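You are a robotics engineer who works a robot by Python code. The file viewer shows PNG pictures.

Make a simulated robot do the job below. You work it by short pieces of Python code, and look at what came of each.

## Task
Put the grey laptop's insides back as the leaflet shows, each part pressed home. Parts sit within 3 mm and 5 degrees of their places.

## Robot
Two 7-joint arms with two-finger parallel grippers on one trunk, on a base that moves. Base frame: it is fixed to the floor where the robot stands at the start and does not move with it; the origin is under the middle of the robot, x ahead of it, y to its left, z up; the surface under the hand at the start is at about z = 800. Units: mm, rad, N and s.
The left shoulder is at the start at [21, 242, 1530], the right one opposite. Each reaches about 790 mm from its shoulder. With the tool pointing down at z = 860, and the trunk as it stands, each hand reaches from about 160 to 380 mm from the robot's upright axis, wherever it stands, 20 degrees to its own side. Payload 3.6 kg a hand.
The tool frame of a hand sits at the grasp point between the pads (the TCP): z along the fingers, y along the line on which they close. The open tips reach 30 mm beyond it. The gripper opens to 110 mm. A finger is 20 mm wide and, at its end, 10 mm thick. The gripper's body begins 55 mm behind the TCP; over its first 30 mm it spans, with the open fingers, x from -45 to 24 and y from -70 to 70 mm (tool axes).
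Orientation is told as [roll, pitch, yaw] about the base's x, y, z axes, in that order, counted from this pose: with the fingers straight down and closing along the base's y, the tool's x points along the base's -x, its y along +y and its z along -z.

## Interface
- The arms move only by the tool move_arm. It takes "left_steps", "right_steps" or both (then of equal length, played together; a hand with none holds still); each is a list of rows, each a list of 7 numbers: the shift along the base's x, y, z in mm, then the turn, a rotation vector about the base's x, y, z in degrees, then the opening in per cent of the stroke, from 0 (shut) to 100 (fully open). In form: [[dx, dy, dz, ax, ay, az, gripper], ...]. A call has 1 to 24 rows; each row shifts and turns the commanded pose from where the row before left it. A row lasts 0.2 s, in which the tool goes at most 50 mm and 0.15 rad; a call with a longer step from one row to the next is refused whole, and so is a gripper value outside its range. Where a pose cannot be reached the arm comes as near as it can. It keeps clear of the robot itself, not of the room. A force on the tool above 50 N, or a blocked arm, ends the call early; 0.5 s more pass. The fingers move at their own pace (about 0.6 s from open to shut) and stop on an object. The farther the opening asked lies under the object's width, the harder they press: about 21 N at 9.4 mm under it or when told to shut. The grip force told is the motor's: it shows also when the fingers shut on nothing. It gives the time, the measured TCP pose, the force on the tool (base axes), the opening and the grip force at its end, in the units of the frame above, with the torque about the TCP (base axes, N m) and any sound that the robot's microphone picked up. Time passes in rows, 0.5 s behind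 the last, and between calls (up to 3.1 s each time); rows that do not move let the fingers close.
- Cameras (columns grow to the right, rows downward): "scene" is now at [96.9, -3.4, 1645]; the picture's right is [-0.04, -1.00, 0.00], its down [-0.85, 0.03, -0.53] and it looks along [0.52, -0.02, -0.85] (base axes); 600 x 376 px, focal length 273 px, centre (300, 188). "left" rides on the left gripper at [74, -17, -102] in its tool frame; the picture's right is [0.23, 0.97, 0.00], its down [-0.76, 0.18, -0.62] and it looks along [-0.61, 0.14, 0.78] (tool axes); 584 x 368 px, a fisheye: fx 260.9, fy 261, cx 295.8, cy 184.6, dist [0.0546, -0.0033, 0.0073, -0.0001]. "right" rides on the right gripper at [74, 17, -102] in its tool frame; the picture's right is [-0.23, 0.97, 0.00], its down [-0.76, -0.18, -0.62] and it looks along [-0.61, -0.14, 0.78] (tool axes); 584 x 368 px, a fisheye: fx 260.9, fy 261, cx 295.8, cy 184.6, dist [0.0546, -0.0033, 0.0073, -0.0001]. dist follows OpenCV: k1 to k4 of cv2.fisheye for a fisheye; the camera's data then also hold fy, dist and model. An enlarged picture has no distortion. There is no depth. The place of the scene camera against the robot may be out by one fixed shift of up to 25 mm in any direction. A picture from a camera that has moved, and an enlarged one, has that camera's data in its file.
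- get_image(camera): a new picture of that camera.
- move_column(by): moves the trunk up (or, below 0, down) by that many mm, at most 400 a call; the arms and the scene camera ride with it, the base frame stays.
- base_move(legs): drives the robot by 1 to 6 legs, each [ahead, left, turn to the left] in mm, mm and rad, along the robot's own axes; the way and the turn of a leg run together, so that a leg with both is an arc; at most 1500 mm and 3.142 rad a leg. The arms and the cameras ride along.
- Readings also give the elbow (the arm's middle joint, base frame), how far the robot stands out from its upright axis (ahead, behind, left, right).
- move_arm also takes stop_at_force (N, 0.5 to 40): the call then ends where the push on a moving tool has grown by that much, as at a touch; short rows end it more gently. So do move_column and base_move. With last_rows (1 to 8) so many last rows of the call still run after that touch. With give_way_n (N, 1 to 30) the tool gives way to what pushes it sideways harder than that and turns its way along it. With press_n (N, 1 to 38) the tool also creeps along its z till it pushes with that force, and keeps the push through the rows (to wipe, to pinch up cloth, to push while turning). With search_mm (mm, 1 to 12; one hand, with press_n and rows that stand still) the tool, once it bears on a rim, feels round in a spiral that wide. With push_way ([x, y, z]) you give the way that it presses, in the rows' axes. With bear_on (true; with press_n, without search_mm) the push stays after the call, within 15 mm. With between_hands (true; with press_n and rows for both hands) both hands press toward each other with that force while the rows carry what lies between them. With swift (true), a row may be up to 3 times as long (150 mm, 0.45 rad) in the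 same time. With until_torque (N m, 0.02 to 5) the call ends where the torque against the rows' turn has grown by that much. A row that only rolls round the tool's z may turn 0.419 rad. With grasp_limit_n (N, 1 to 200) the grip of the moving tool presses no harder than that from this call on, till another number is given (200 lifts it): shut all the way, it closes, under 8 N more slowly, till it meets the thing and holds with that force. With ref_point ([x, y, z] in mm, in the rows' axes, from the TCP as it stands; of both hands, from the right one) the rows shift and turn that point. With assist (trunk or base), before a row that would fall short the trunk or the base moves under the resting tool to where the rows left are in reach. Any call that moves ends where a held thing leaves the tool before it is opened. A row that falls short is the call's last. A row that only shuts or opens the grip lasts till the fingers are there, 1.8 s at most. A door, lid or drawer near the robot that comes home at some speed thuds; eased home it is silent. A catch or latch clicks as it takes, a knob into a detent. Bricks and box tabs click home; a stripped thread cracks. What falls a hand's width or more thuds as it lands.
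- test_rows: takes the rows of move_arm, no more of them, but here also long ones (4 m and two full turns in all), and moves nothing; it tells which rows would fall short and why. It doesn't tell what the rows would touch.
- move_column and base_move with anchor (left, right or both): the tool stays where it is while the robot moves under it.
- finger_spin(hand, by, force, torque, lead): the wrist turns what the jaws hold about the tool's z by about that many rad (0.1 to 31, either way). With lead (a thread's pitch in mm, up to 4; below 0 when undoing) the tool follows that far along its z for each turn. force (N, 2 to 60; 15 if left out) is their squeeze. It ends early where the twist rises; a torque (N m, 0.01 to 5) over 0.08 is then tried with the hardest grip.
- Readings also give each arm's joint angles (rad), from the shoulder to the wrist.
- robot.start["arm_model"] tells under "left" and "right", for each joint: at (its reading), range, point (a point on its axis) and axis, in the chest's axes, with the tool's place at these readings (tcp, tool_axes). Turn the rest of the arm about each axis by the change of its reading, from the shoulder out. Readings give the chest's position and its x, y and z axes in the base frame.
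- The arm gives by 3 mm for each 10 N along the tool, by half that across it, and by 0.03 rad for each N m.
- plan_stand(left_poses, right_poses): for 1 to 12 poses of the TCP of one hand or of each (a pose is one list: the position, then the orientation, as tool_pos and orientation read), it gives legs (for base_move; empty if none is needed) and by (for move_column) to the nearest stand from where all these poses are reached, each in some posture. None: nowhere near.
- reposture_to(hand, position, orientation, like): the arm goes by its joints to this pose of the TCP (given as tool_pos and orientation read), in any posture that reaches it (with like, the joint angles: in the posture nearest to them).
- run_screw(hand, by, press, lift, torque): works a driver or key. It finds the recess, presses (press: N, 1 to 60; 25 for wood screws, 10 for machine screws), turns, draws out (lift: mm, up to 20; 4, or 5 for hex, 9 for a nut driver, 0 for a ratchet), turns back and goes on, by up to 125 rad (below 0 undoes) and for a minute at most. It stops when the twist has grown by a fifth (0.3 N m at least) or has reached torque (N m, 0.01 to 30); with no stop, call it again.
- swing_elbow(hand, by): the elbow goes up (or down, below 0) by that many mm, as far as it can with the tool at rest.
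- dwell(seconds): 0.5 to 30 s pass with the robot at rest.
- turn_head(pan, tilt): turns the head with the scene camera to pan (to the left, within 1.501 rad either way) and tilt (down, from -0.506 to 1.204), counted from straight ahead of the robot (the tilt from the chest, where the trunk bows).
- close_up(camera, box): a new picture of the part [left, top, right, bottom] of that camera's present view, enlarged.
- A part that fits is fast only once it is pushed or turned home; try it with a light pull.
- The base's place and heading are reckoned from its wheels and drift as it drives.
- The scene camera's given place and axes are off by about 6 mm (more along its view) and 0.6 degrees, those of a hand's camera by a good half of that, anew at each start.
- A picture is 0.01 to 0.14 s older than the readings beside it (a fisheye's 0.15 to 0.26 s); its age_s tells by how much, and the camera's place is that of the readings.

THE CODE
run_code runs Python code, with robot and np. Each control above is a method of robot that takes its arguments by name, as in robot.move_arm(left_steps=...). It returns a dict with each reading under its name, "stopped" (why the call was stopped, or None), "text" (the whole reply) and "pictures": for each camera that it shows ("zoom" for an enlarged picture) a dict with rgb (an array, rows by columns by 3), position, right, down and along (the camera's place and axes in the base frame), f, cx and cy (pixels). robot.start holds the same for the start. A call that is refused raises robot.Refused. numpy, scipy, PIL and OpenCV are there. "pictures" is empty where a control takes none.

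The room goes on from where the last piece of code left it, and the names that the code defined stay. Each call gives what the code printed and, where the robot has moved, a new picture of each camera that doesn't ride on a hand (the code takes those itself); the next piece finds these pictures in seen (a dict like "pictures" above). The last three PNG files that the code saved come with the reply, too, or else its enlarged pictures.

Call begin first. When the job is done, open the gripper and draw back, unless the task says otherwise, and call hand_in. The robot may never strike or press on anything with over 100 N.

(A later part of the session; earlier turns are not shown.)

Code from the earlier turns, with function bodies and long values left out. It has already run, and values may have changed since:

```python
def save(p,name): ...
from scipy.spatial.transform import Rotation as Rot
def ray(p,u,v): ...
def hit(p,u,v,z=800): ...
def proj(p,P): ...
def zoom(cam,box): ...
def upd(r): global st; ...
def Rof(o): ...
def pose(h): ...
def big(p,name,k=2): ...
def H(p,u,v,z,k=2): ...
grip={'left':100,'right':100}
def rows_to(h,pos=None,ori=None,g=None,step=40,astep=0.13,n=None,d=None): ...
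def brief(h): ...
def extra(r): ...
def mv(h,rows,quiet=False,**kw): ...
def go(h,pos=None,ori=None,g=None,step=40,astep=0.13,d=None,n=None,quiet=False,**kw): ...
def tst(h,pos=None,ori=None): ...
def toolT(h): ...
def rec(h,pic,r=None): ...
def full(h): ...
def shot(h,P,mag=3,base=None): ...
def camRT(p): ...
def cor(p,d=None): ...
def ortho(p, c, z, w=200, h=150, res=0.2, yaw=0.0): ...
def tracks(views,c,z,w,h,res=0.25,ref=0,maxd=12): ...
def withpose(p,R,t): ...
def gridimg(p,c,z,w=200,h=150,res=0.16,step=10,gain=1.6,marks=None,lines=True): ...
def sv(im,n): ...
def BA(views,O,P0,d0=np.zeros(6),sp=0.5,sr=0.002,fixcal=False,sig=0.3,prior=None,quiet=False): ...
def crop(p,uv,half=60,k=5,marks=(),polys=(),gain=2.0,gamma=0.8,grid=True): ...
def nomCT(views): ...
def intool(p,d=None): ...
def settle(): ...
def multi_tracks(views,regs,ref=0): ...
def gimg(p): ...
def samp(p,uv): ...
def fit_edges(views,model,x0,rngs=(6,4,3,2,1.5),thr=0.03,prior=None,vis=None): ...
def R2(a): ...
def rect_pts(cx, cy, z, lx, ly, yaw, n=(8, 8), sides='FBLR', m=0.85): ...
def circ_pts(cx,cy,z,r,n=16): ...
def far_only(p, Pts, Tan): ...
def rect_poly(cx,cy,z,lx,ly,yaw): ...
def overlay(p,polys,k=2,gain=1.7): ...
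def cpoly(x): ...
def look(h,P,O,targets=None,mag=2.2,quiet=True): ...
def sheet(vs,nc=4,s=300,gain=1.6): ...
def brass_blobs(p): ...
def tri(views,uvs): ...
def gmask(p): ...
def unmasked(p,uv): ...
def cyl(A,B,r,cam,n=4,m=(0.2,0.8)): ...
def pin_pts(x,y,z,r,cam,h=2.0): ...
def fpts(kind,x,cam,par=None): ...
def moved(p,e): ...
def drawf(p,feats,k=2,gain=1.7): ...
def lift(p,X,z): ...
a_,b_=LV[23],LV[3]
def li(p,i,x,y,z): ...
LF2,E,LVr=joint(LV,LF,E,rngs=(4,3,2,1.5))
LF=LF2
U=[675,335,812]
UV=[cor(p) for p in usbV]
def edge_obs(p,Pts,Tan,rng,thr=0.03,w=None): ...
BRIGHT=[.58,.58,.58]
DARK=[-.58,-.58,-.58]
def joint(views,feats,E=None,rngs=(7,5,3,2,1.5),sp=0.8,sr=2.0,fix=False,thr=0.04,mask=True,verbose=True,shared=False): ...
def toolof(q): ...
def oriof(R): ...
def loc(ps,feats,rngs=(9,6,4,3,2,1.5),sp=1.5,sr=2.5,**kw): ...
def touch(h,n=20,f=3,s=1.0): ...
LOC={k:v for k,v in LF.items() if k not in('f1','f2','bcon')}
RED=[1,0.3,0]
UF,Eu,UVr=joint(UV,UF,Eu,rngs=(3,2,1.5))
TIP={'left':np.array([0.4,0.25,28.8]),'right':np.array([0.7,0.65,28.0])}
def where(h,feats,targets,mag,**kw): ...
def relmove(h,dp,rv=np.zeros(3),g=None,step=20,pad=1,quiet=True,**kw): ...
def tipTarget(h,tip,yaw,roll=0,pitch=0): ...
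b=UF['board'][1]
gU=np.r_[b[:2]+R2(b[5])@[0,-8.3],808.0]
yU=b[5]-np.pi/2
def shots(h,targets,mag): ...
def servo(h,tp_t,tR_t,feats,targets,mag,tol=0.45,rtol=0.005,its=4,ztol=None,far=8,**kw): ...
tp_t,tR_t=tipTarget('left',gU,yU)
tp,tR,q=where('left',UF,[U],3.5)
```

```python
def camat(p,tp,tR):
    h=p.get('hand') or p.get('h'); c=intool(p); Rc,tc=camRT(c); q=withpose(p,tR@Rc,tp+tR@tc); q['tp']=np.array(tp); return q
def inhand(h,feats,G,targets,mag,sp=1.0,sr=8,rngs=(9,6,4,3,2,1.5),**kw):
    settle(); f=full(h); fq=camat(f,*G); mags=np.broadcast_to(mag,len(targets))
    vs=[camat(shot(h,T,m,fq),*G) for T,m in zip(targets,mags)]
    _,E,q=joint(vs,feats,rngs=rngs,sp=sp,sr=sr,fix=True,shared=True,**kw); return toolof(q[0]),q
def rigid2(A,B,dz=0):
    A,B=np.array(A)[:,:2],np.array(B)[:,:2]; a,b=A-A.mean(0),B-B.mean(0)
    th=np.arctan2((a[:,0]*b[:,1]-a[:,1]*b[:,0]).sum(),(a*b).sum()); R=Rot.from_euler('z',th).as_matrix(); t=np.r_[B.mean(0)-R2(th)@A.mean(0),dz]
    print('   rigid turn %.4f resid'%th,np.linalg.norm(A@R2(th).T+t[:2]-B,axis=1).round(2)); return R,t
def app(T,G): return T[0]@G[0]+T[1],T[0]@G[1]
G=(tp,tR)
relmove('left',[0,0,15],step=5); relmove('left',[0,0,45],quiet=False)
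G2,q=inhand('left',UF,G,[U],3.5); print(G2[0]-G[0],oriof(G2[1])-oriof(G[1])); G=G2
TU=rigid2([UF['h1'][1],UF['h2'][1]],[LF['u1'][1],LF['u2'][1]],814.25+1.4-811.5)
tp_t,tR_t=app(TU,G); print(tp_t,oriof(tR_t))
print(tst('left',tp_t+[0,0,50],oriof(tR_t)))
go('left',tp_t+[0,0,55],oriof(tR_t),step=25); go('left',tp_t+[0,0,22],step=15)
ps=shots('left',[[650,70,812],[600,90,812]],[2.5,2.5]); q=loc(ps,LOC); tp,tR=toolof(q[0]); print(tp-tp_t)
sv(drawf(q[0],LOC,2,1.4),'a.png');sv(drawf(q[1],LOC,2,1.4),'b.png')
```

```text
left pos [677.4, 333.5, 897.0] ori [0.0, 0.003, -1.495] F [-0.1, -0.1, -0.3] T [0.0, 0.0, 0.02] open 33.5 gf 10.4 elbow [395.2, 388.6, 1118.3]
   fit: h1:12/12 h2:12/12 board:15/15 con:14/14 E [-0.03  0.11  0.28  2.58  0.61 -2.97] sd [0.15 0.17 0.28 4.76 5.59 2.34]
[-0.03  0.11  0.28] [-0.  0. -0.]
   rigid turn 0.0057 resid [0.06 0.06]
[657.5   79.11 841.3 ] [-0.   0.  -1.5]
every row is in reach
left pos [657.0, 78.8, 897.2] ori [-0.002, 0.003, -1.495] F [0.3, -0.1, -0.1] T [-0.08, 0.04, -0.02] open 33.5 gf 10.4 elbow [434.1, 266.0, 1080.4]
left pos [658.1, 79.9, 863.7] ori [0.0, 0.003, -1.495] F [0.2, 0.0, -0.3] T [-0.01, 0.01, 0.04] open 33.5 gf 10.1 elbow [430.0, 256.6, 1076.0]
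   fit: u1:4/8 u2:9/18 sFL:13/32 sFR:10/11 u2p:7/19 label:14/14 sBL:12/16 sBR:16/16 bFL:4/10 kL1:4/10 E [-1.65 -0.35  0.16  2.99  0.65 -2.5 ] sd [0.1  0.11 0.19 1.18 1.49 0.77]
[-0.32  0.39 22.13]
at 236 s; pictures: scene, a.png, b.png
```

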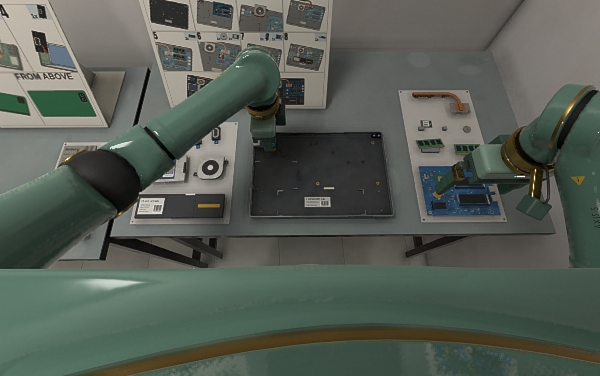

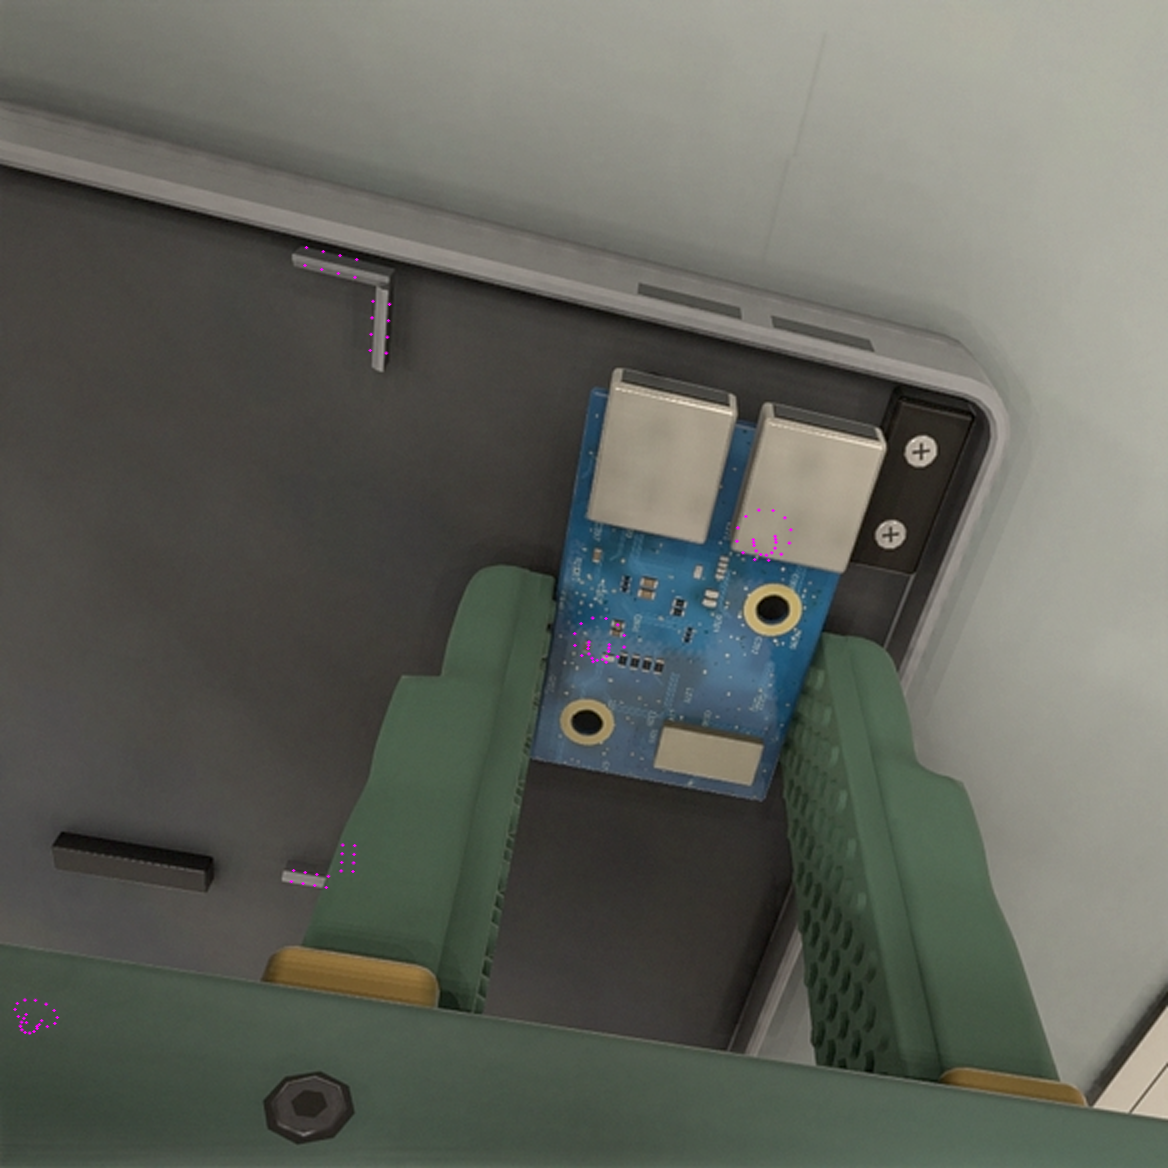

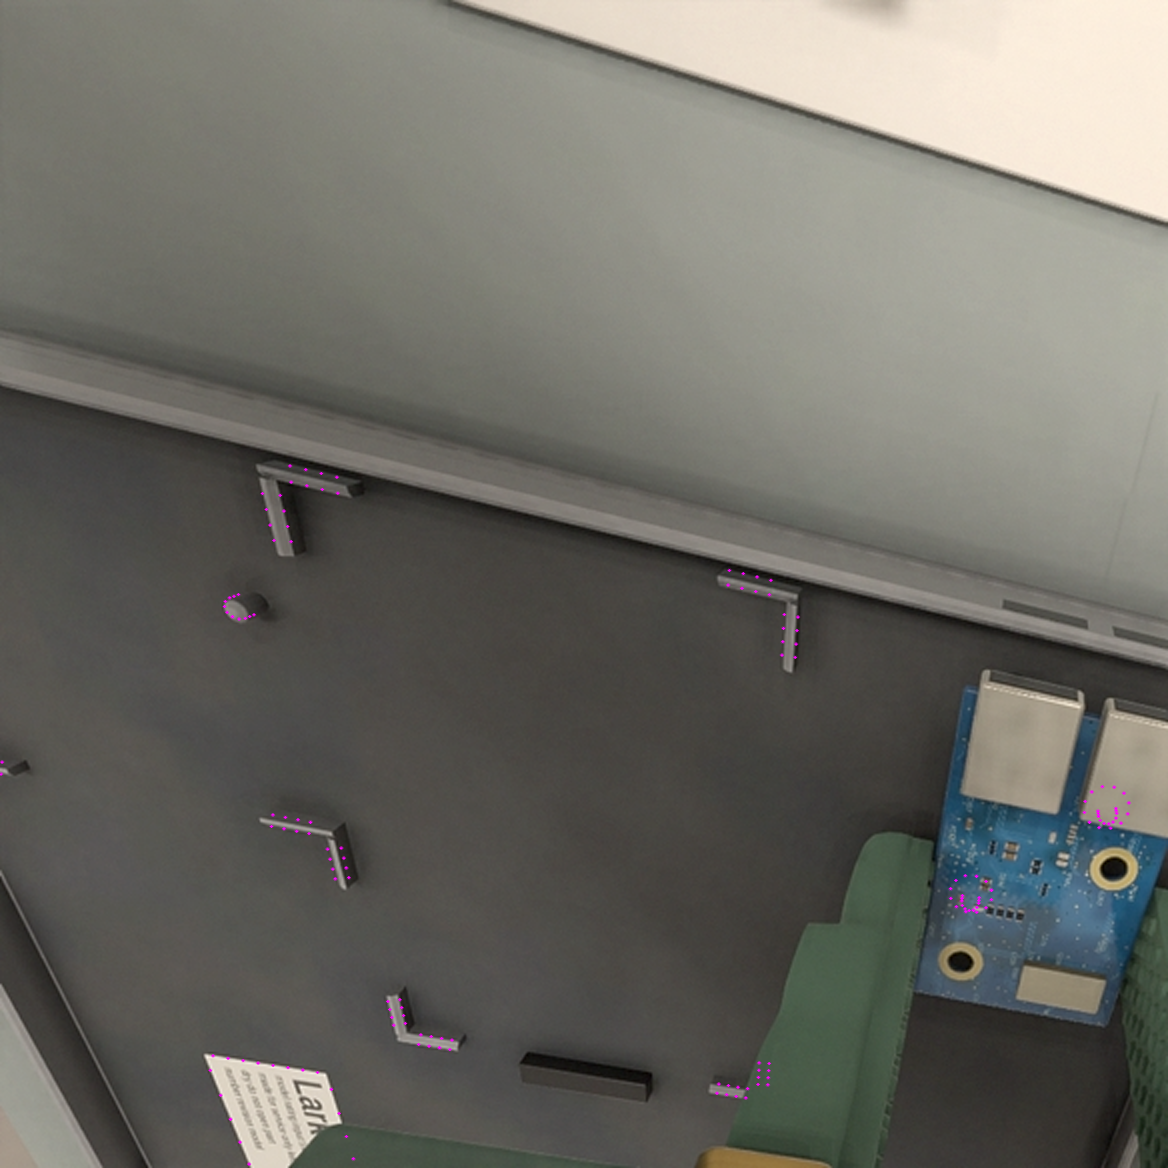

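```python
ps_=[3,3,3,.2]
add=dict(hs1=['c',[681.5,112.9,818.7,2.2],ps_,None,BRIGHT],hs2=['c',[682.4,100.9,818.7,2.2],ps_,None,BRIGHT],
 hs3=['c',li(b_,3,707.7,-183.2,818.7)+[2.2],ps_,None,BRIGHT],hs4=['c',li(b_,3,708.6,-195.6,818.7)+[2.2],ps_,None,BRIGHT])
A_,_,_=joint(LVr,add,rngs=(5,3,2,1.5),sp=0.01,sr=0.01); LF.update(A_)
def pinside(x,y,z,r,cam): return cyl([x,y,z-3.5],[x,y,z],r,cam,5,(0,1))
# fan pins: triangulate the centroid of their brass colour
for n in ('f1','f2'):
    vs=[];uv=[]
    for i,p in enumerate(LVr):
        u0=proj(p,[*LF[n][1][:2],816])[0]
        if not((u0>15)&(u0<569)).all() or not unmasked(p,u0[None])[0]: continue
        a,b=u0.round().astype(int); im=p['rgb'][b-12:b+13,a-12:a+13].astype(float)+10; w=np.log(im[...,0]/im[...,2]); w=np.clip(w-np.median(w)-0.1,0,0.3)
        if w.sum()<3: continue
        yy,xx=np.mgrid[b-12:b+13,a-12:a+13]; vs.append(p); uv.append([(w*xx).sum()/w.sum(),(w*yy).sum()/w.sum()])
    X,er=tri(vs,uv); print(n,X,er.round(1)); LF[n][1]=np.r_[X[:2],817.4,1.5]
rim=dict(rim=['r',[588.5,-47.5,824,220,322,0.076],[3,3,3,3,3,0.003],dict(n=(24,32),m=0.88)])
sv(drawf(LVr[16],rim),'a.png');sv(drawf(LVr[3],rim),'b.png')
```

```text
hs1 [681.194, 112.861, 819.32, 2.116] 6 inl 1.00 med 0.12
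hs2 [682.141, 100.892, 819.271, 2.105] 6 inl 1.00 med 0.10
hs3 [703.668, -182.596, 819.542, 2.256] 6 inl 1.00 med 0.13
hs4 [704.511, -194.552, 819.626, 2.242] 5 inl 1.00 med 0.16
f1 [631.18  45.32 815.76] [0.5 0.4 0.3 0.4 0.6 0.5 0.2 2.4 0.1 0.3 0.1 0.1 0.2 0.1 0.1 0.3 0.1 0.1]
f2 [668.56 -23.14 815.95] [0.3 0.3 0.1 0.1 0.3 0.7 0.2 0.1 0.1 0.1 0.4 0.2 0.2 0.3 0.3]
at 236 s; pictures: a.png, b.png
```

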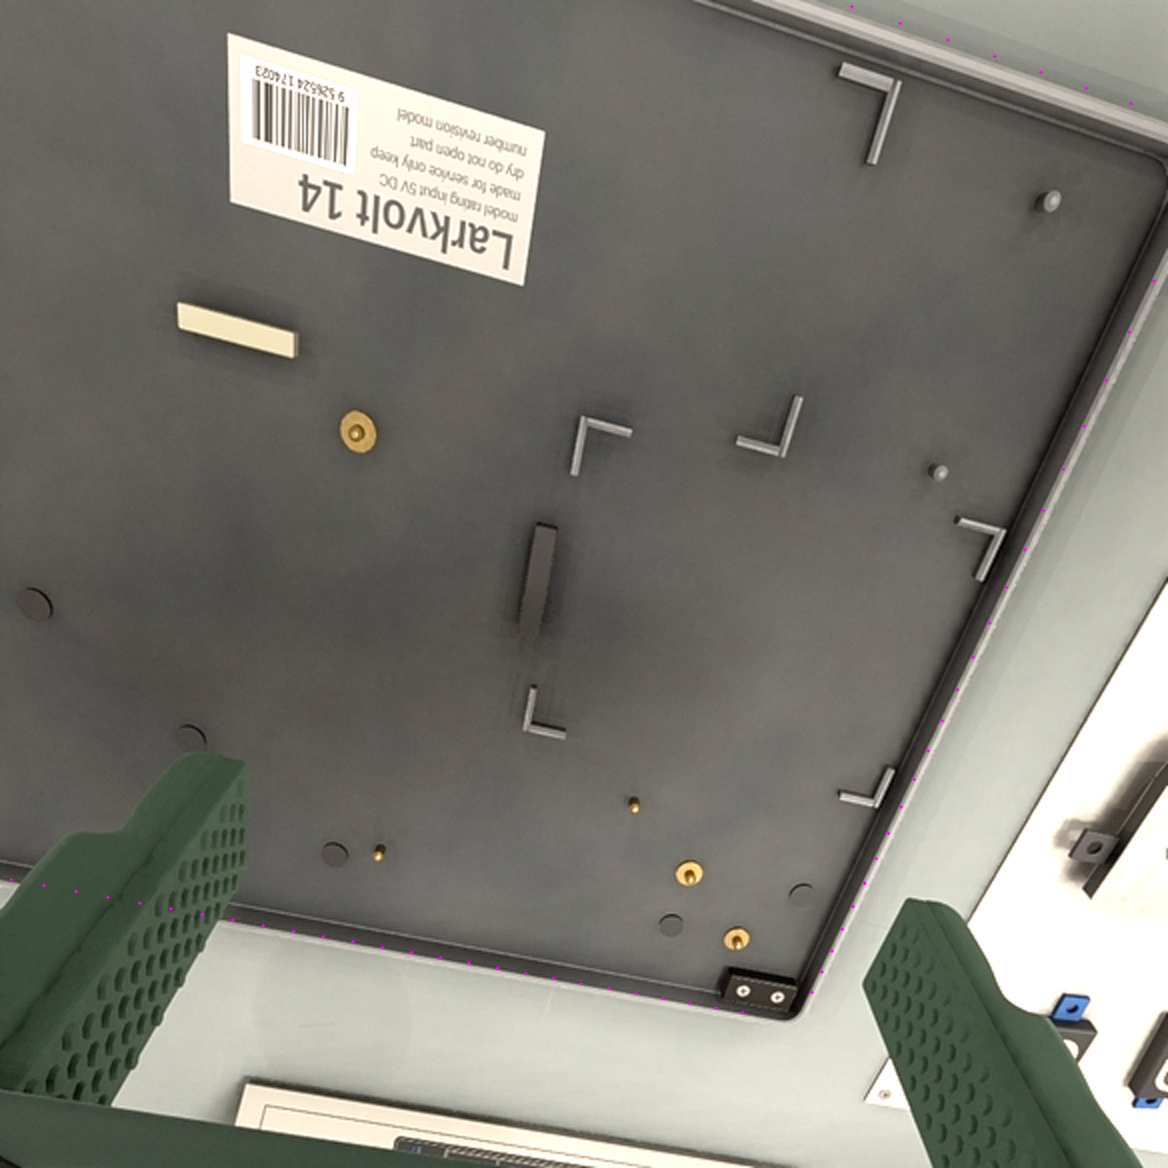

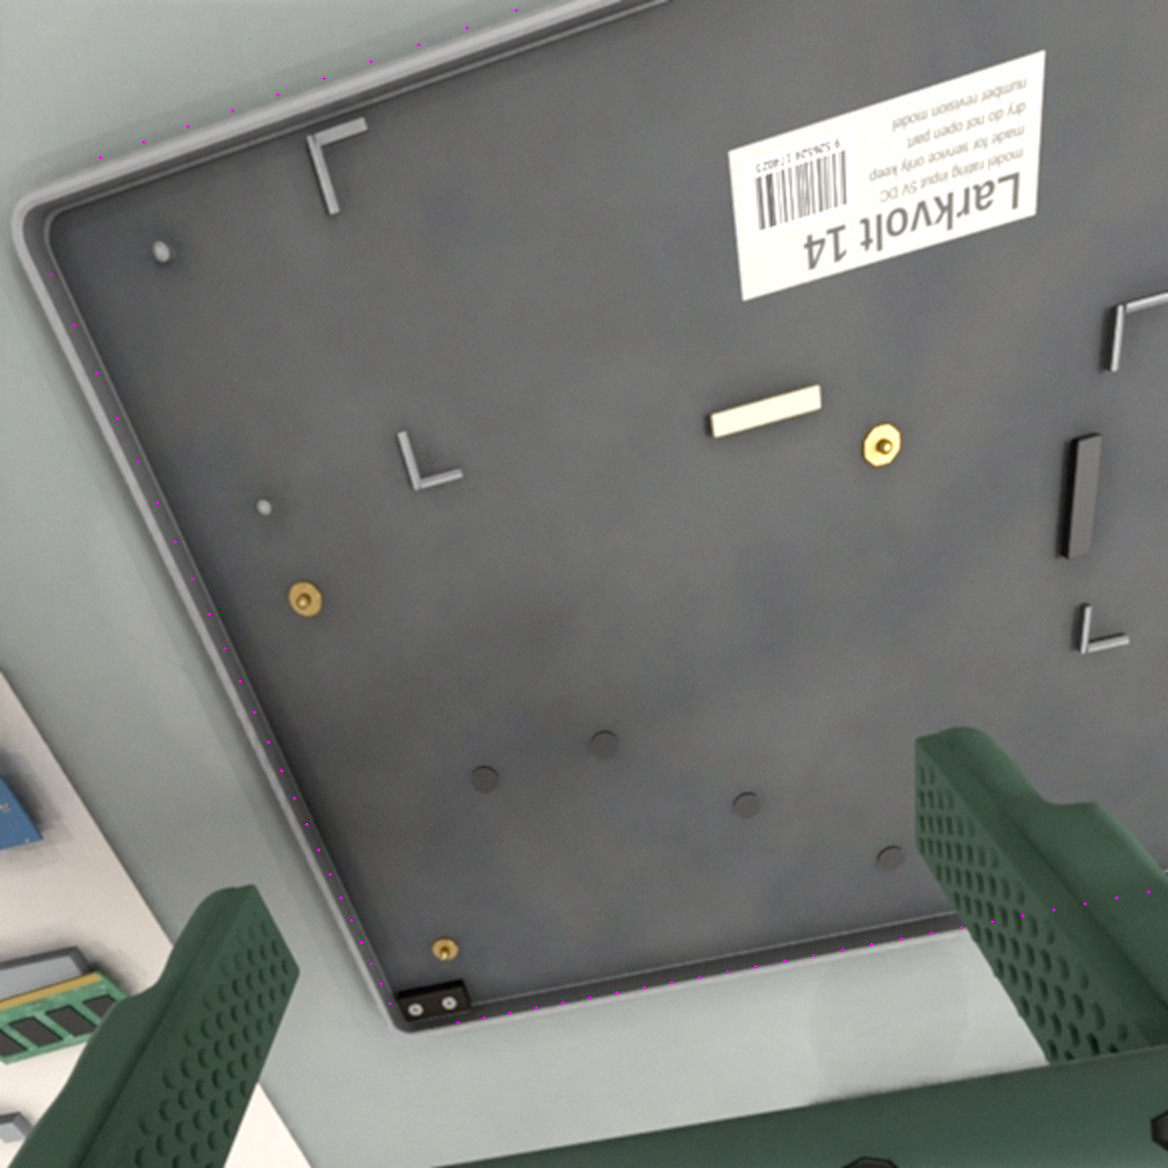

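```python
rim=dict(rim=['r',[591.5,-48.7,823,215,320,0.076],[3,3,3,3,3,0.003],dict(n=(24,32),m=0.88),DARK])
rim,_,_=joint(LVr,rim,rngs=(6,4,3,2,1.5),sp=0.01,sr=0.01)
sv(np.hstack([drawf(LVr[16],rim,1),drawf(LVr[3],rim,1)]),'a.png')
LF.update(rim)
def sub(*ns): return {n:LF[n] for n in ns}
LU=sub('hs1','hs2','label','sFL','sFR','sBL','sBR','bFL','kL1')
tp,tR,q=servo('left',tp_t+[0,0,8],tR_t,LU,[[680,100,815],[590,80,812]],[3.5,2.5],its=0)
relmove('left',tp_t+[0,0,8]-tp,step=3,stop_at_force=3,quiet=False)
tp,tR,q=servo('left',tp_t+[0,0,7],tR_t,LU,[[680,100,815],[590,80,812]],[3.5,2.5],tol=0.35)
sv(drawf(q[0],LF,2,1.4),'b.png')
```

```text
rim [591.85, -47.745, 822.037, 217.633, 323.619, 0.076] 25 inl 0.89 med 0.18
   fit: hs1:12/12 hs2:12/12 label:16/16 sFL:8/14 sFR:6/6 sBL:12/12 sBR:16/16 bFL:0/9 kL1:9/10 E [-1.83  0.43  0.14 -1.49  0.98  1.31] sd [0.11 0.09 0.15 1.04 1.52 0.56]
   err [  0.5   -1.17 -14.  ] [ 4.1 -0.5  0.2]
left pos [658.8, 79.8, 848.9] ori [-0.002, 0.003, -1.497] F [0.2, 0.0, -0.3] T [0.02, 0.03, 0.06] open 33.5 gf 10.6 elbow [429.4, 256.4, 1075.0]
   fit: hs1:12/12 hs2:12/12 label:16/16 sFL:8/12 sFR:6/6 sBL:12/12 sBR:16/16 bFL:1/12 kL1:8/10 E [-0.3   0.49  0.32 -1.11  0.61  0.01] sd [0.08 0.07 0.14 0.97 1.41 0.56]
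   err [ 0.62 -0.5  -1.04] [4.3 0.3 0. ]
   err [ 0.31 -0.45 -0.63] [ 4.5  0.6 -0.2]
   err [-0.41  0.41  0.04] [-4.1 -0.4  0.2]
   err [-0.38  0.2   0.13] [-4.4 -0.6 -0.1]
   err [0.35 0.03 0.63] [ 4.4 -0.4 -0.3]
at 243 s; pictures: scene, a.png, b.png
```

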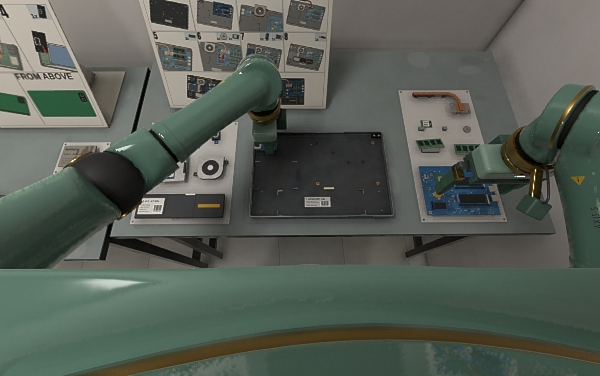

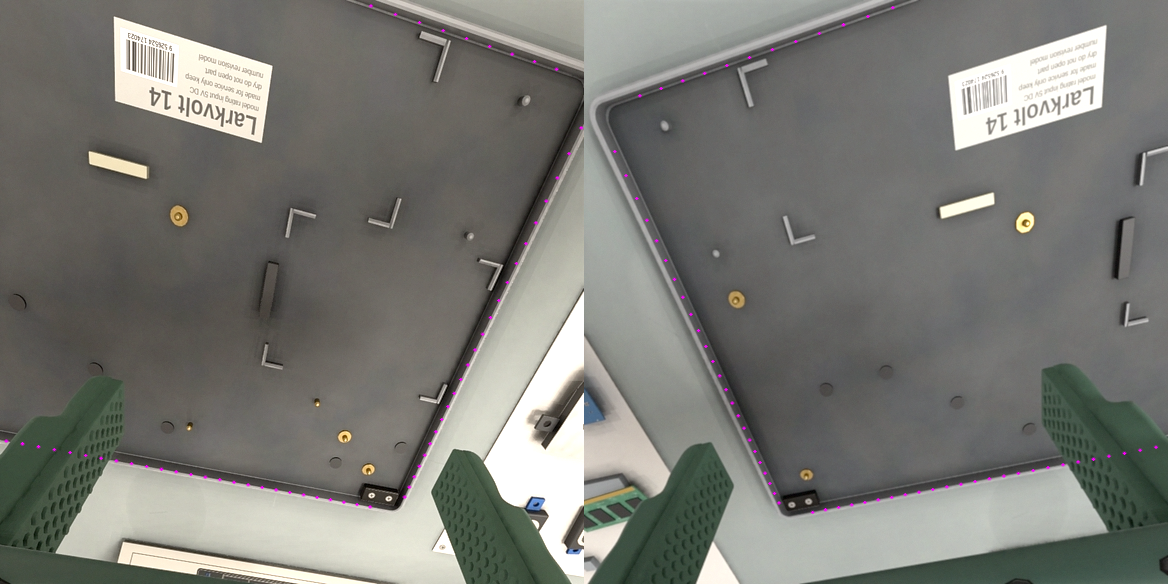

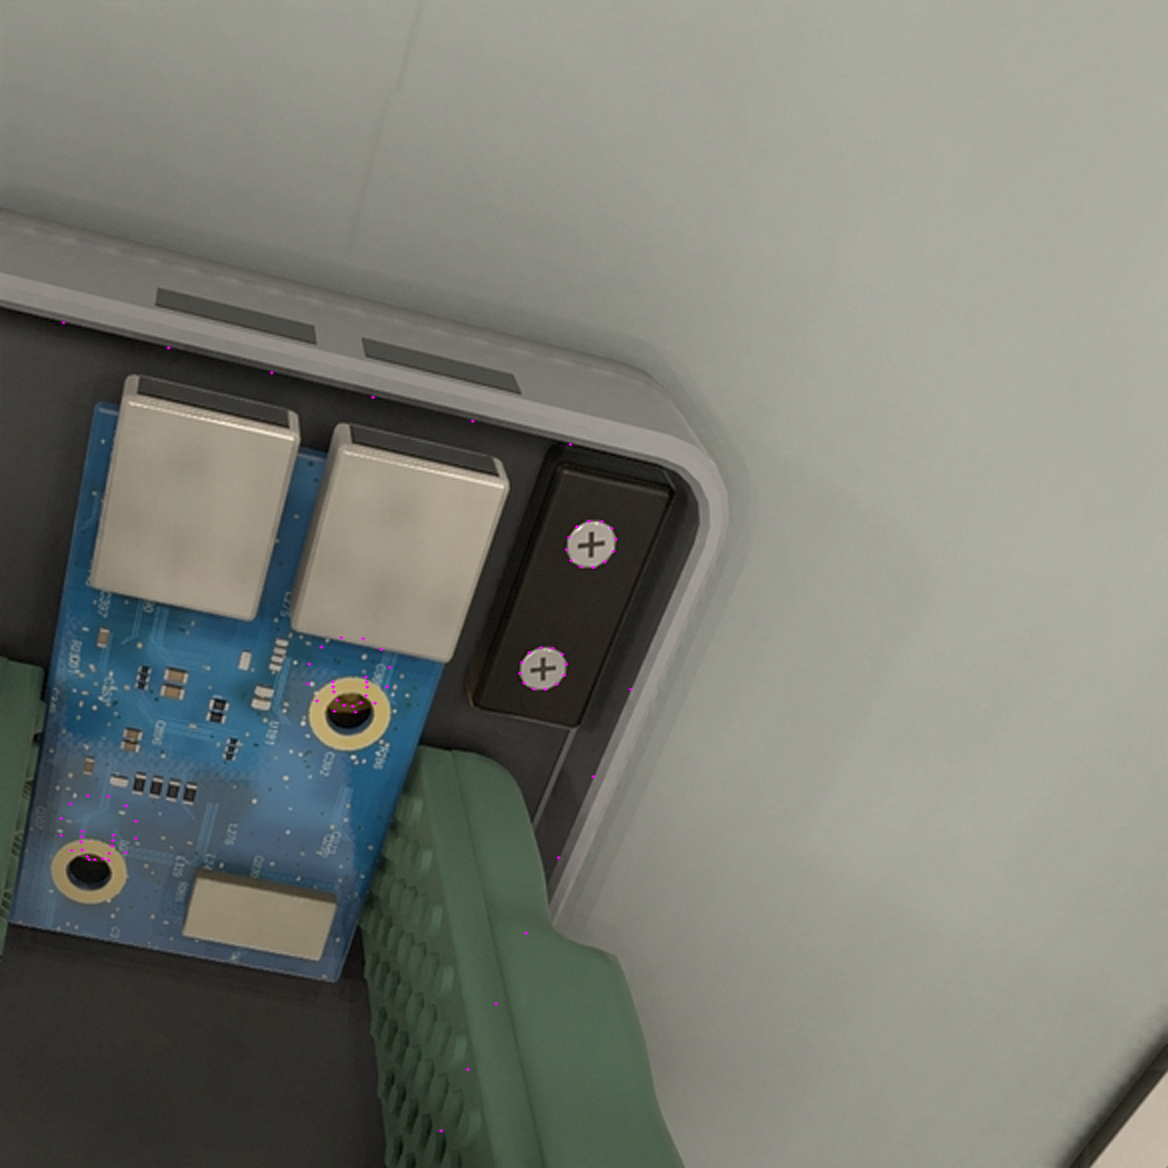

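```python
r=mv('left',[[0,0,-0.6,0,0,0,0]]*14,stop_at_force=3)
tp,tR,q=where('left',LU,[[680,100,815],[590,80,812]],[3.5,2.5]); print('to go',tp_t-tp)
G2,q2=inhand('left',UF,G,[U],4.5); print(G2[0]-G[0])
sv(drawf(q2[0],{},2,1.4),'a.png'); print(brief('left'))
```

```text
>> stopped in row 14 (left hand): the force on the tool changed by as much as was asked; the commanded pose now lies on the row's line, as far along as the tool got
left pos [658.5, 79.8, 840.9] ori [-0.002, -0.001, -1.496] F [-0.4, -0.3, 2.2] T [0.02, 0.0, -0.04] open 33.5 gf 10.5 elbow [429.0, 251.0, 1073.2]
   fit: hs1:12/12 hs2:12/12 label:16/16 sFL:8/12 sFR:5/6 sBL:12/12 sBR:16/16 bFL:1/10 kL1:8/11 E [-1.29  0.08  0.05 -0.71  0.12  0.99] sd [0.07 0.07 0.13 0.96 1.4  0.57]
to go [ 0.33  0.   -0.11]
   fit: h1:12/12 h2:12/12 board:13/16 con:14/14 E [ 0.14 -0.12 -0.2  -0.2   4.14 -0.8 ] sd [0.15 0.17 0.28 4.89 5.63 2.35]
[ 0.14 -0.12 -0.2 ]
left pos [658.5, 79.8, 840.9] ori [-0.002, -0.001, -1.496] F [-1.2, 0.4, 0.6] T [0.01, 0.03, 0.01] open 33.5 gf 10.7 elbow [429.0, 251.0, 1073.2]
at 248 s; pictures: scene, a.png
```

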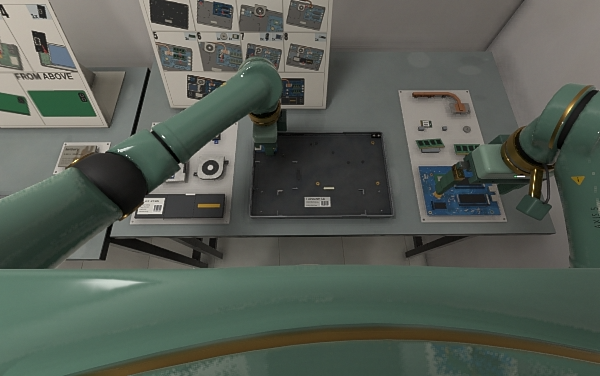

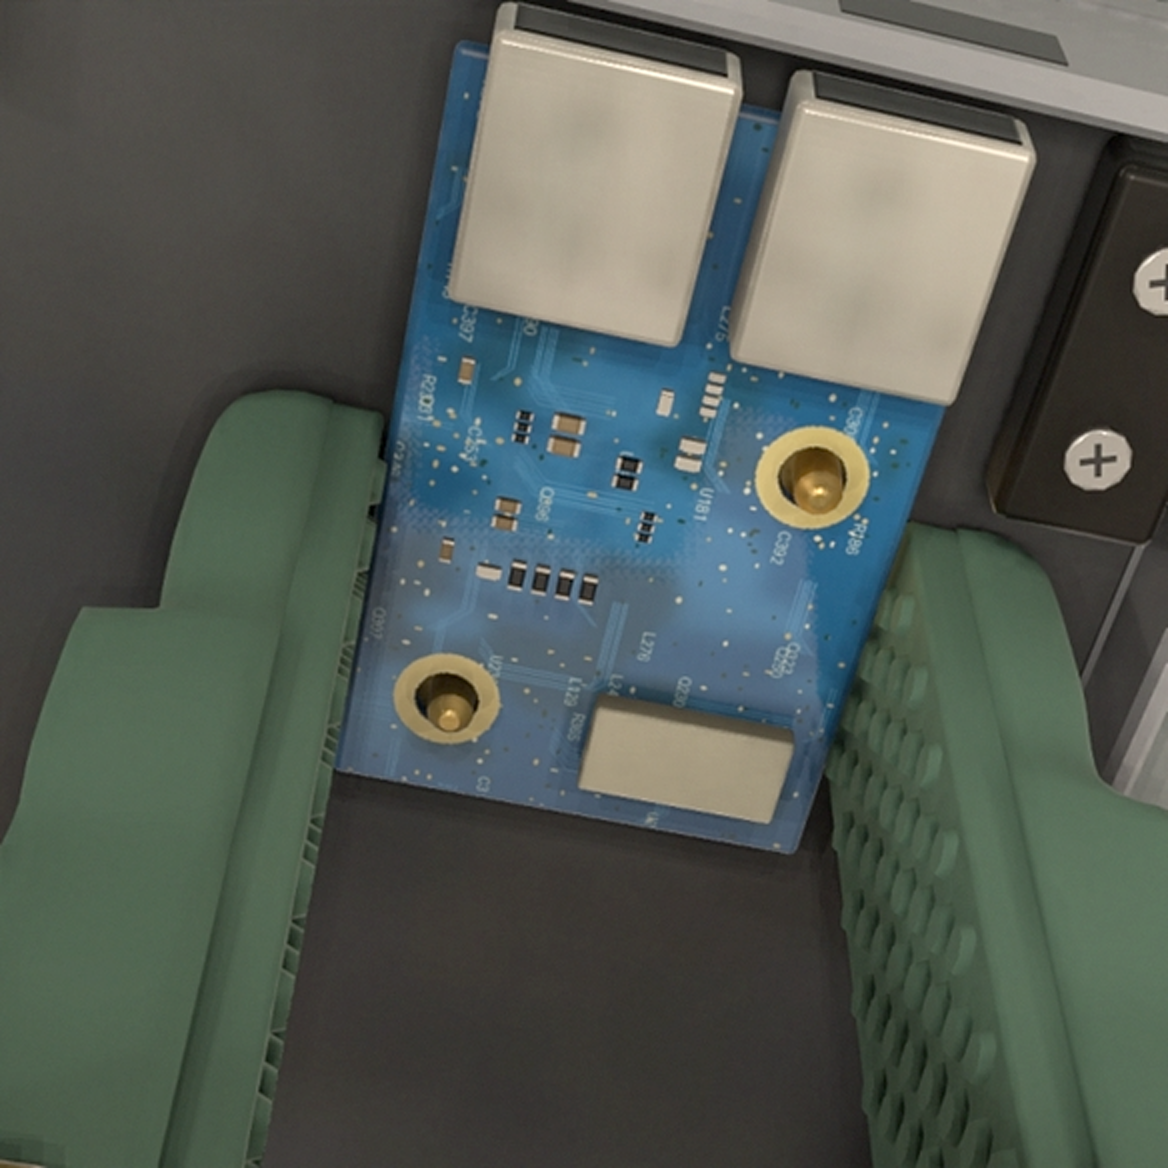

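```python
r=mv('left',[[0,0,0,0,0,0,35]]*5)
relmove('left',[0,0,22],step=5,quiet=False)
mv('left',[[0,0,0,0,0,0,0]]*5,quiet=True)
tp_p,tR_p=tipTarget('left',[652,85.5,822],yU)
tp,tR,q=where('left',LU,[[680,100,815],[590,80,812]],[3.5,2.5]); relmove('left',np.r_[(tp_p-tp)[:2],0]); 
tp,tR,q=where('left',LU,[[680,100,815],[590,80,812]],[3.5,2.5]); relmove('left',tp_p-tp,step=3,stop_at_force=3)
touch('left',12,3,0.7)
tp,tR,q=where('left',LU,[[680,100,815],[590,80,812]],[3.5,2.5]); print('tip',tp+tR@TIP['left'])
r=mv('left',[[0,0,0,0,0,0,0]]*8,press_n=8); print(r['text'])
```

```text
left pos [658.6, 79.8, 840.9] ori [-0.002, -0.001, -1.496] F [-1.7, 1.1, 1.0] T [-0.02, -0.03, -0.04] open 38.6 gf 0.0 elbow [429.0, 251.0, 1073.2]
left pos [658.7, 77.7, 864.0] ori [-0.002, -0.001, -1.496] F [-0.4, 1.0, -0.5] T [0.04, -0.01, 0.0] open 38.6 gf 0.1 elbow [430.9, 258.8, 1076.5]
   fit: hs1:12/12 hs2:12/12 label:17/17 sFL:8/15 sFR:13/16 sBL:12/12 sBR:16/16 bFL:0/10 kL1:8/10 E [-1.64  0.21 -0.07 -0.27  1.18 -1.12] sd [0.1  0.08 0.14 1.   1.45 0.54]
   fit: hs1:12/12 hs2:12/12 label:14/14 sFL:8/16 sFR:15/16 sBL:12/12 sBR:16/16 bFL:0/11 kL1:10/11 E [-1.44  0.25 -0.08 -2.05  2.41  0.14] sd [0.1  0.08 0.13 1.03 1.43 0.58]
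  >> heard: snap | stopped in row 11 (left hand): the force on the tool changed by as much as was asked; the commanded pose now lies on the row's line, as far along as the tool got
left pos [652.9, 85.1, 843.6] ori [-0.004, 0.001, -1.496] F [-0.4, 1.6, 0.5] T [0.02, 0.0, 0.0] open 0.0 gf 16.7 elbow [426.3, 257.8, 1071.9]
   fit: hs1:12/12 hs2:12/12 label:13/13 sFL:8/12 sFR:14/16 sBL:11/12 sBR:16/16 bFL:1/11 kL1:9/10 E [-1.7   0.31 -0.54 -0.03  0.01  0.39] sd [0.07 0.07 0.11 0.94 1.32 0.59]
tip [652.52  85.91 815.27]
left pos [652.9, 85.1, 843.5] ori [0.0, 0.001, -1.496] F [-0.9, 1.8, 7.7] T [0.06, 0.03, 0.02] open 0.0 gf 17.2 elbow [426.3, 257.8, 1071.9]
time_s: 262.2
left_tool_pos: [652.9, 85.1, 843.5]
left_orientation: [0.0, 0.001, -1.496]
left_wrist_force: [-0.9, 1.8, 7.7]
left_mean force: [-0.48, 1.06, 7.32]
left_ft_torque: [0.06, 0.03, 0.02]
left_opening: 0.0
left_grasp_force: 17.2
left_joint angles: [0.712, 0.202, -0.97, 1.246, 1.215, -1.843, -0.199]
left_elbow: [426.3, 257.8, 1071.9]
right_tool_pos: [521.3, -329.3, 959.7]
right_orientation: [0.0, 0.005, 0.071]
right_wrist_force: [0.6, -0.1, 0.8]
right_mean force: [0.28, -0.04, 0.05]
right_ft_torque: [-0.01, 0.01, -0.01]
right_opening: 109.9
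right_grasp_force: 0.0
right_joint angles: [-0.028, 0.527, -0.026, 2.257, 2.45, 2.857, 2.236]
right_elbow: [275.3, -432.3, 1036.2]
left joints allow a turn about the tool's z of: [2.793, -3.491]
trunk travel left (down, up): [-423.0, 340.0]
robot x, y, heading: [201.1, -37.7, 0.058]
stands out: [515.0, 323.0, 359.0, 469.0]
chest position: [223.2, -36.2, 1309.7]
chest axes: [[0.9961, 0.0647, -0.0597], [-0.0648, 0.9979, 0.0001], [0.0596, 0.0038, 0.9982]]
head pan, tilt: [-0.002, 1.199]
at 262 s; pictures: scene, 580_zoom.png, 586_zoom.png, 587_zoom.png
```

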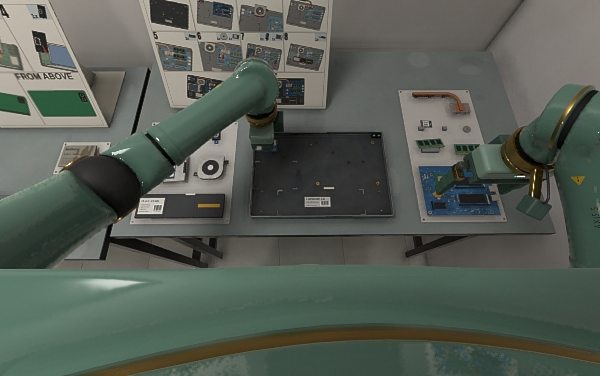

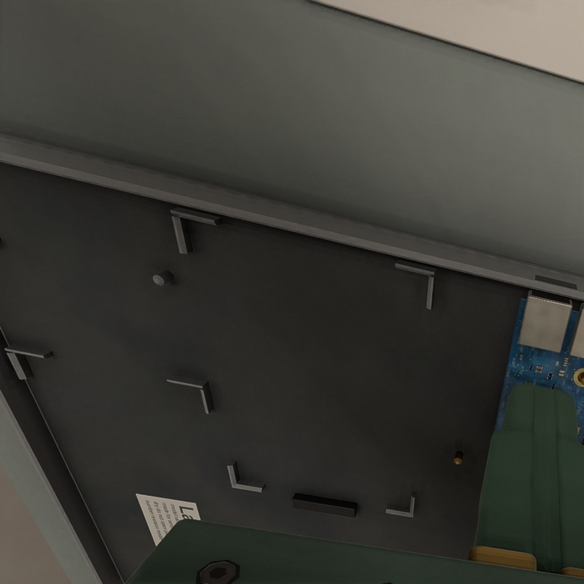

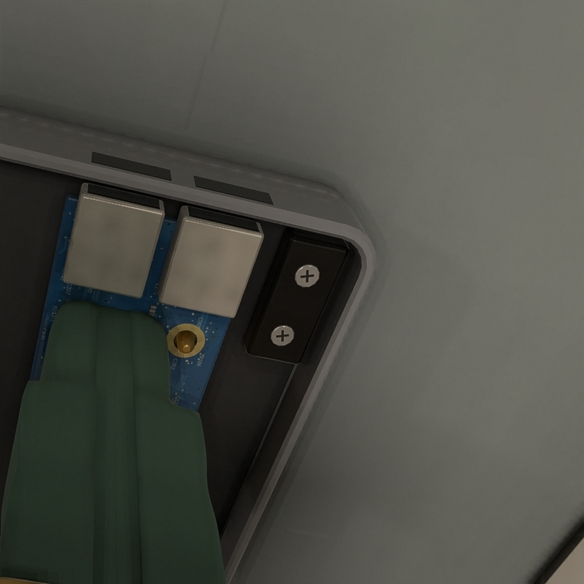

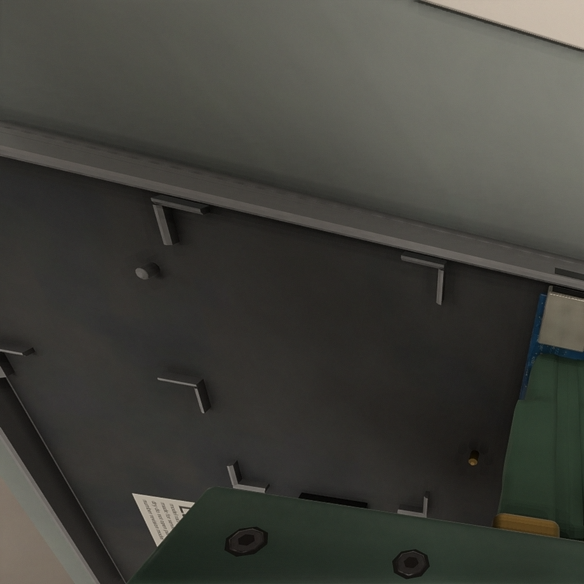

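```python
relmove('left',[0,0,14],step=4)
mv('left',[[0,0,0,0,0,0,35]]*5,quiet=True)
tp,tR,q=where('left',LU,[[680,100,815],[590,80,812]],[3.5,2.5]); relmove('left',np.r_[(tp_t-tp)[:2],0]); 
tp,tR,q=servo('left',tp_t+[0,0,10],tR_t,LU,[[680,100,815],[590,80,812]],[3.5,2.5],tol=0.6,its=2)
relmove('left',tp_t+[0,0,0.7]-tp,step=2,stop_at_force=3,quiet=False)
mv('left',[[0,0,0,0,0,0,0]]*8,grasp_limit_n=8)
r=mv('left',[[0,0,0.3,0,0,0,0]]*8,stop_at_force=2); settle(); print(brief('left'))
r=mv('left',[[0,0,0,0,0,0,35]]*5)
relmove('left',[0,0,35],step=5,quiet=False)
ps=shots('left',[[660,85,815]],3.5); q=loc(ps,LU)
def xf(feats,T):
    out={}; th=np.arctan2(T[0][1,0],T[0][0,0])
    for n,f_ in feats.items():
        x=np.array(f_[1],float); x[:3]=T[0]@x[:3]+T[1]
        if f_[0]=='r': x[5]+=th
        out[n]=[f_[0],x]+list(f_[2:])
    return out
sv(drawf(q[0],xf(UF,TU),2,1.4),'a.png')
```

```text
fit: hs1:12/12 hs2:12/12 label:13/14 sFL:8/12 sBL:12/12 sBR:16/16 bFL:0/13 kL1:9/10 E [-0.43  0.26  0.73 -0.24  0.2  -0.  ] sd [0.11 0.09 0.14 1.14 1.6  0.63]
   fit: hs1:12/12 hs2:12/12 label:16/16 sFL:8/12 sBL:12/12 sBR:16/16 bFL:0/11 kL1:8/10 E [-0.75  0.96  0.31 -1.12  0.59  0.68] sd [0.11 0.09 0.16 1.11 1.67 0.61]
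   err [-0.05 -1.23 -3.83] [ 2.7 -3.  -0.2]
   err [-0.19  0.87 -0.43] [ 2.3  6.2 -0.3]
   err [0.18 0.99 0.02] [ 2.6 -3.7 -0.3]
left pos [658.6, 78.5, 841.7] ori [-0.007, 0.001, -1.495] F [0.2, -0.4, 0.8] T [-0.01, 0.01, 0.0] open 37.9 gf 0.0 elbow [432.8, 249.3, 1072.6]
left pos [658.8, 78.6, 841.3] ori [-0.007, 0.001, -1.495] F [-1.3, -1.1, 0.4] T [-0.01, 0.04, -0.01] open 33.7 gf 7.9 elbow [432.8, 249.3, 1072.6]
  >> heard: pop
left pos [658.9, 79.8, 844.1] ori [-0.007, 0.001, -1.495] F [0.2, -0.1, 0.0] T [-0.02, 0.01, -0.01] open 33.7 gf 7.8 elbow [432.6, 253.5, 1073.1]
left pos [658.0, 80.1, 843.4] ori [-0.007, -0.001, -1.495] F [-0.8, -1.2, 0.3] T [-0.06, -0.03, -0.01] open 33.7 gf 7.8 elbow [432.6, 253.5, 1073.1]
left pos [658.3, 80.0, 843.1] ori [-0.007, -0.001, -1.495] F [-1.1, 0.2, -0.7] T [0.02, -0.02, 0.0] open 38.5 gf 0.0 elbow [432.6, 253.5, 1073.1]
left pos [658.0, 79.6, 878.0] ori [-0.007, -0.001, -1.495] F [0.2, -0.6, -0.2] T [-0.02, 0.0, -0.01] open 38.5 gf 0.0 elbow [433.6, 262.1, 1079.9]
   fit: hs1:12/12 hs2:12/12 sFL:6/16 E [-1.26 -0.83  0.33 -0.25  0.24  0.65] sd [0.16 0.17 0.29 2.47 2.4  1.18]
at 280 s; pictures: scene, a.png
```

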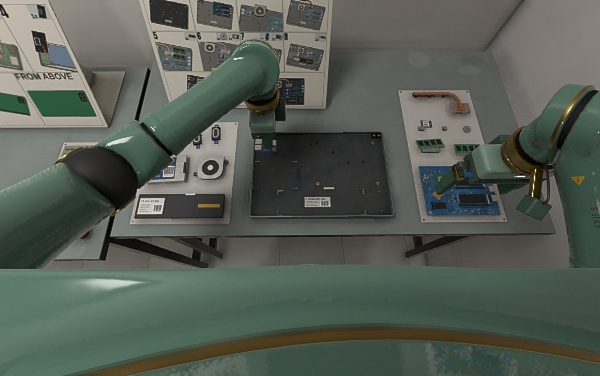

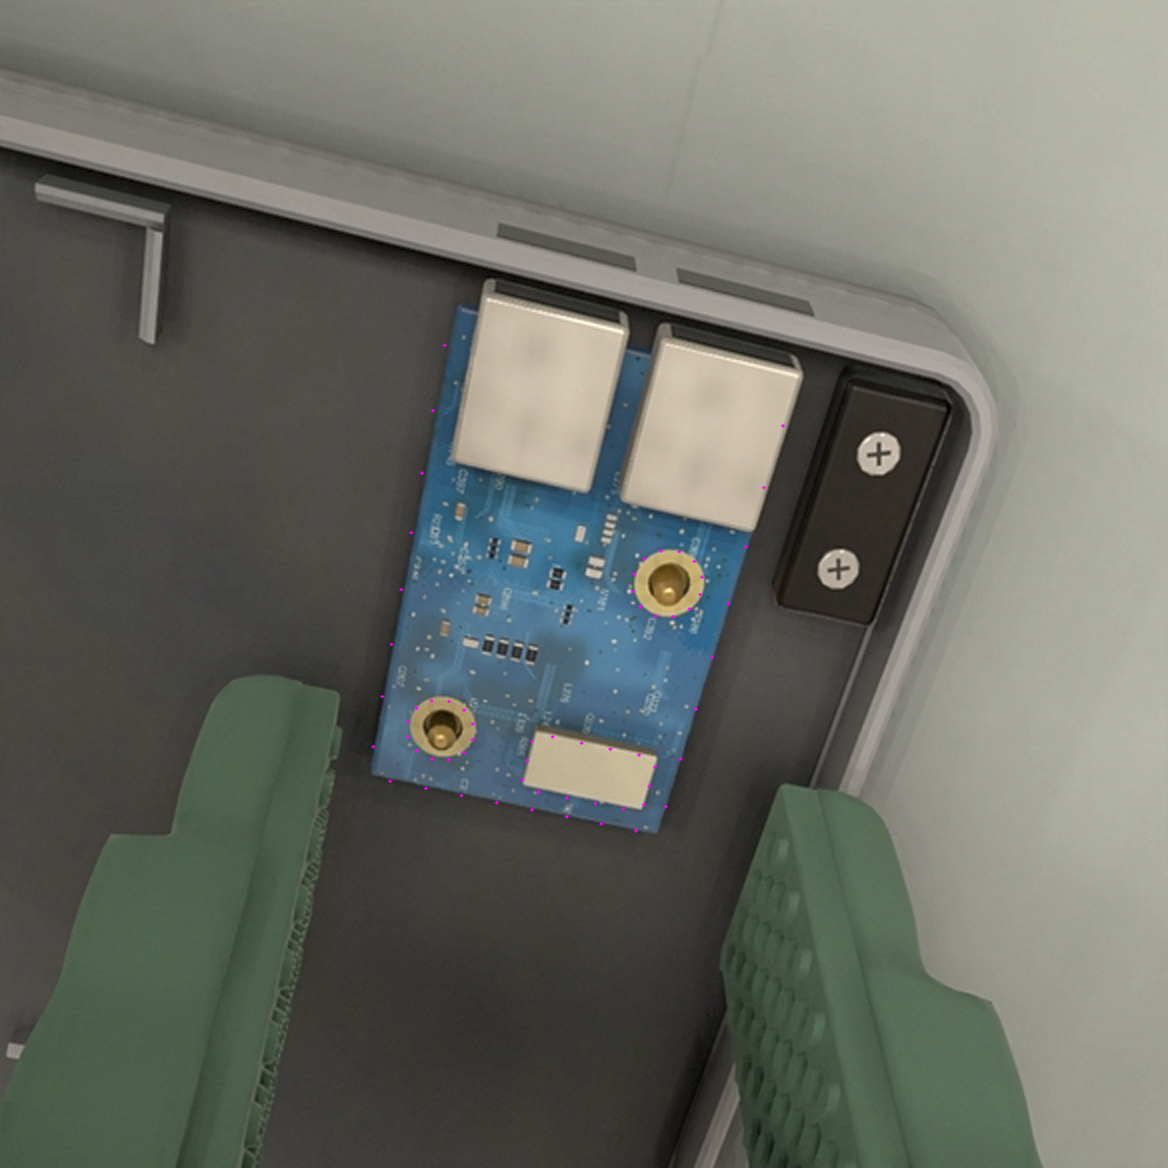

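```python
def press(h,xy,ztop,yaw,feats,targets,mag,force=6,hover=7,up=25,g=0):
    if grip[h]!=g: mv(h,[[0,0,0,0,0,0,g]]*5,quiet=True)
    tp_p,tR_p=tipTarget(h,[xy[0],xy[1],ztop+hover],yaw)
    tp,tR,q=where(h,feats,targets,mag,verbose=False); relmove(h,np.r_[(tp_p-tp)[:2],0],Rot.from_matrix(tR_p@tR.T).as_rotvec())
    tp,tR,q=where(h,feats,targets,mag,verbose=False); relmove(h,tp_p-tp,step=4,stop_at_force=3)
    tp,tR,q=servo(h,tp_p,tR_p,feats,targets,mag,tol=0.9,rtol=0.01,its=2,ztol=2)
    touch(h,int((hover+4)/0.6),2.5,0.6)
    tp,tR,q=where(h,feats,targets,mag,verbose=False); print('tip',tp+tR@TIP[h])
    r=mv(h,[[0,0,0,0,0,0,g]]*8,press_n=force); 
    tp,tR,q=where(h,feats,targets,mag,verbose=False); print('tip after',tp+tR@TIP[h])
    relmove(h,[0,0,up],step=5)
    return q
LUt=[[680,100,815],[590,80,812]]
q=press('left',[652,85.5],815.3,yU,LU,LUt,[3.5,2.5])
mv('left',[[0,0,0,0,0,0,60]]*4,quiet=True)
ps=shots('left',[[660,85,815]],3.5); q=loc(ps,LU)
sv(drawf(q[0],xf(UF,TU),2,1.4),'a.png')
```

```text
fit: hs1:12/12 hs2:12/12 label:13/13 sFL:8/12 sFR:15/16 sBL:12/12 sBR:16/16 bFL:1/11 kL1:8/10 E [-0.88  0.84 -0.78 -0.34  0.64 -0.06] sd [0.09 0.07 0.12 0.97 1.36 0.58]
   err [ 0.24  1.25 -0.82] [-0.1 -3.2  1.1]
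   err [-0.38 -1.03  0.02] [-0.3 -2.8  0.8]
   err [0.26 0.28 0.49] [-0.  -3.3  1. ]
  >> heard: snap | stopped in row 14 (left hand): the force on the tool changed by as much as was asked; the commanded pose now lies on the row's line, as far along as the tool got
left pos [652.4, 84.2, 843.6] ori [0.0, 0.001, -1.497] F [0.2, -0.4, 0.9] T [-0.05, -0.01, 0.03] open 0.0 gf 8.9 elbow [425.3, 262.2, 1070.2]
tip [651.83  85.48 815.29]
left pos [653.8, 85.3, 843.6] ori [0.0, 0.002, -1.495] F [-1.3, 0.2, 4.4] T [0.04, 0.06, 0.03] open 0.0 gf 7.8 elbow [424.9, 259.5, 1071.6]
tip after [651.87  85.55 815.23]
   fit: hs1:12/12 hs2:12/12 sFL:8/16 sFR:7/11 E [-1.9  -0.19  0.95 -0.1   0.91  2.63] sd [0.14 0.1  0.16 1.77 2.22 0.96]
at 300 s; pictures: scene, a.png
```

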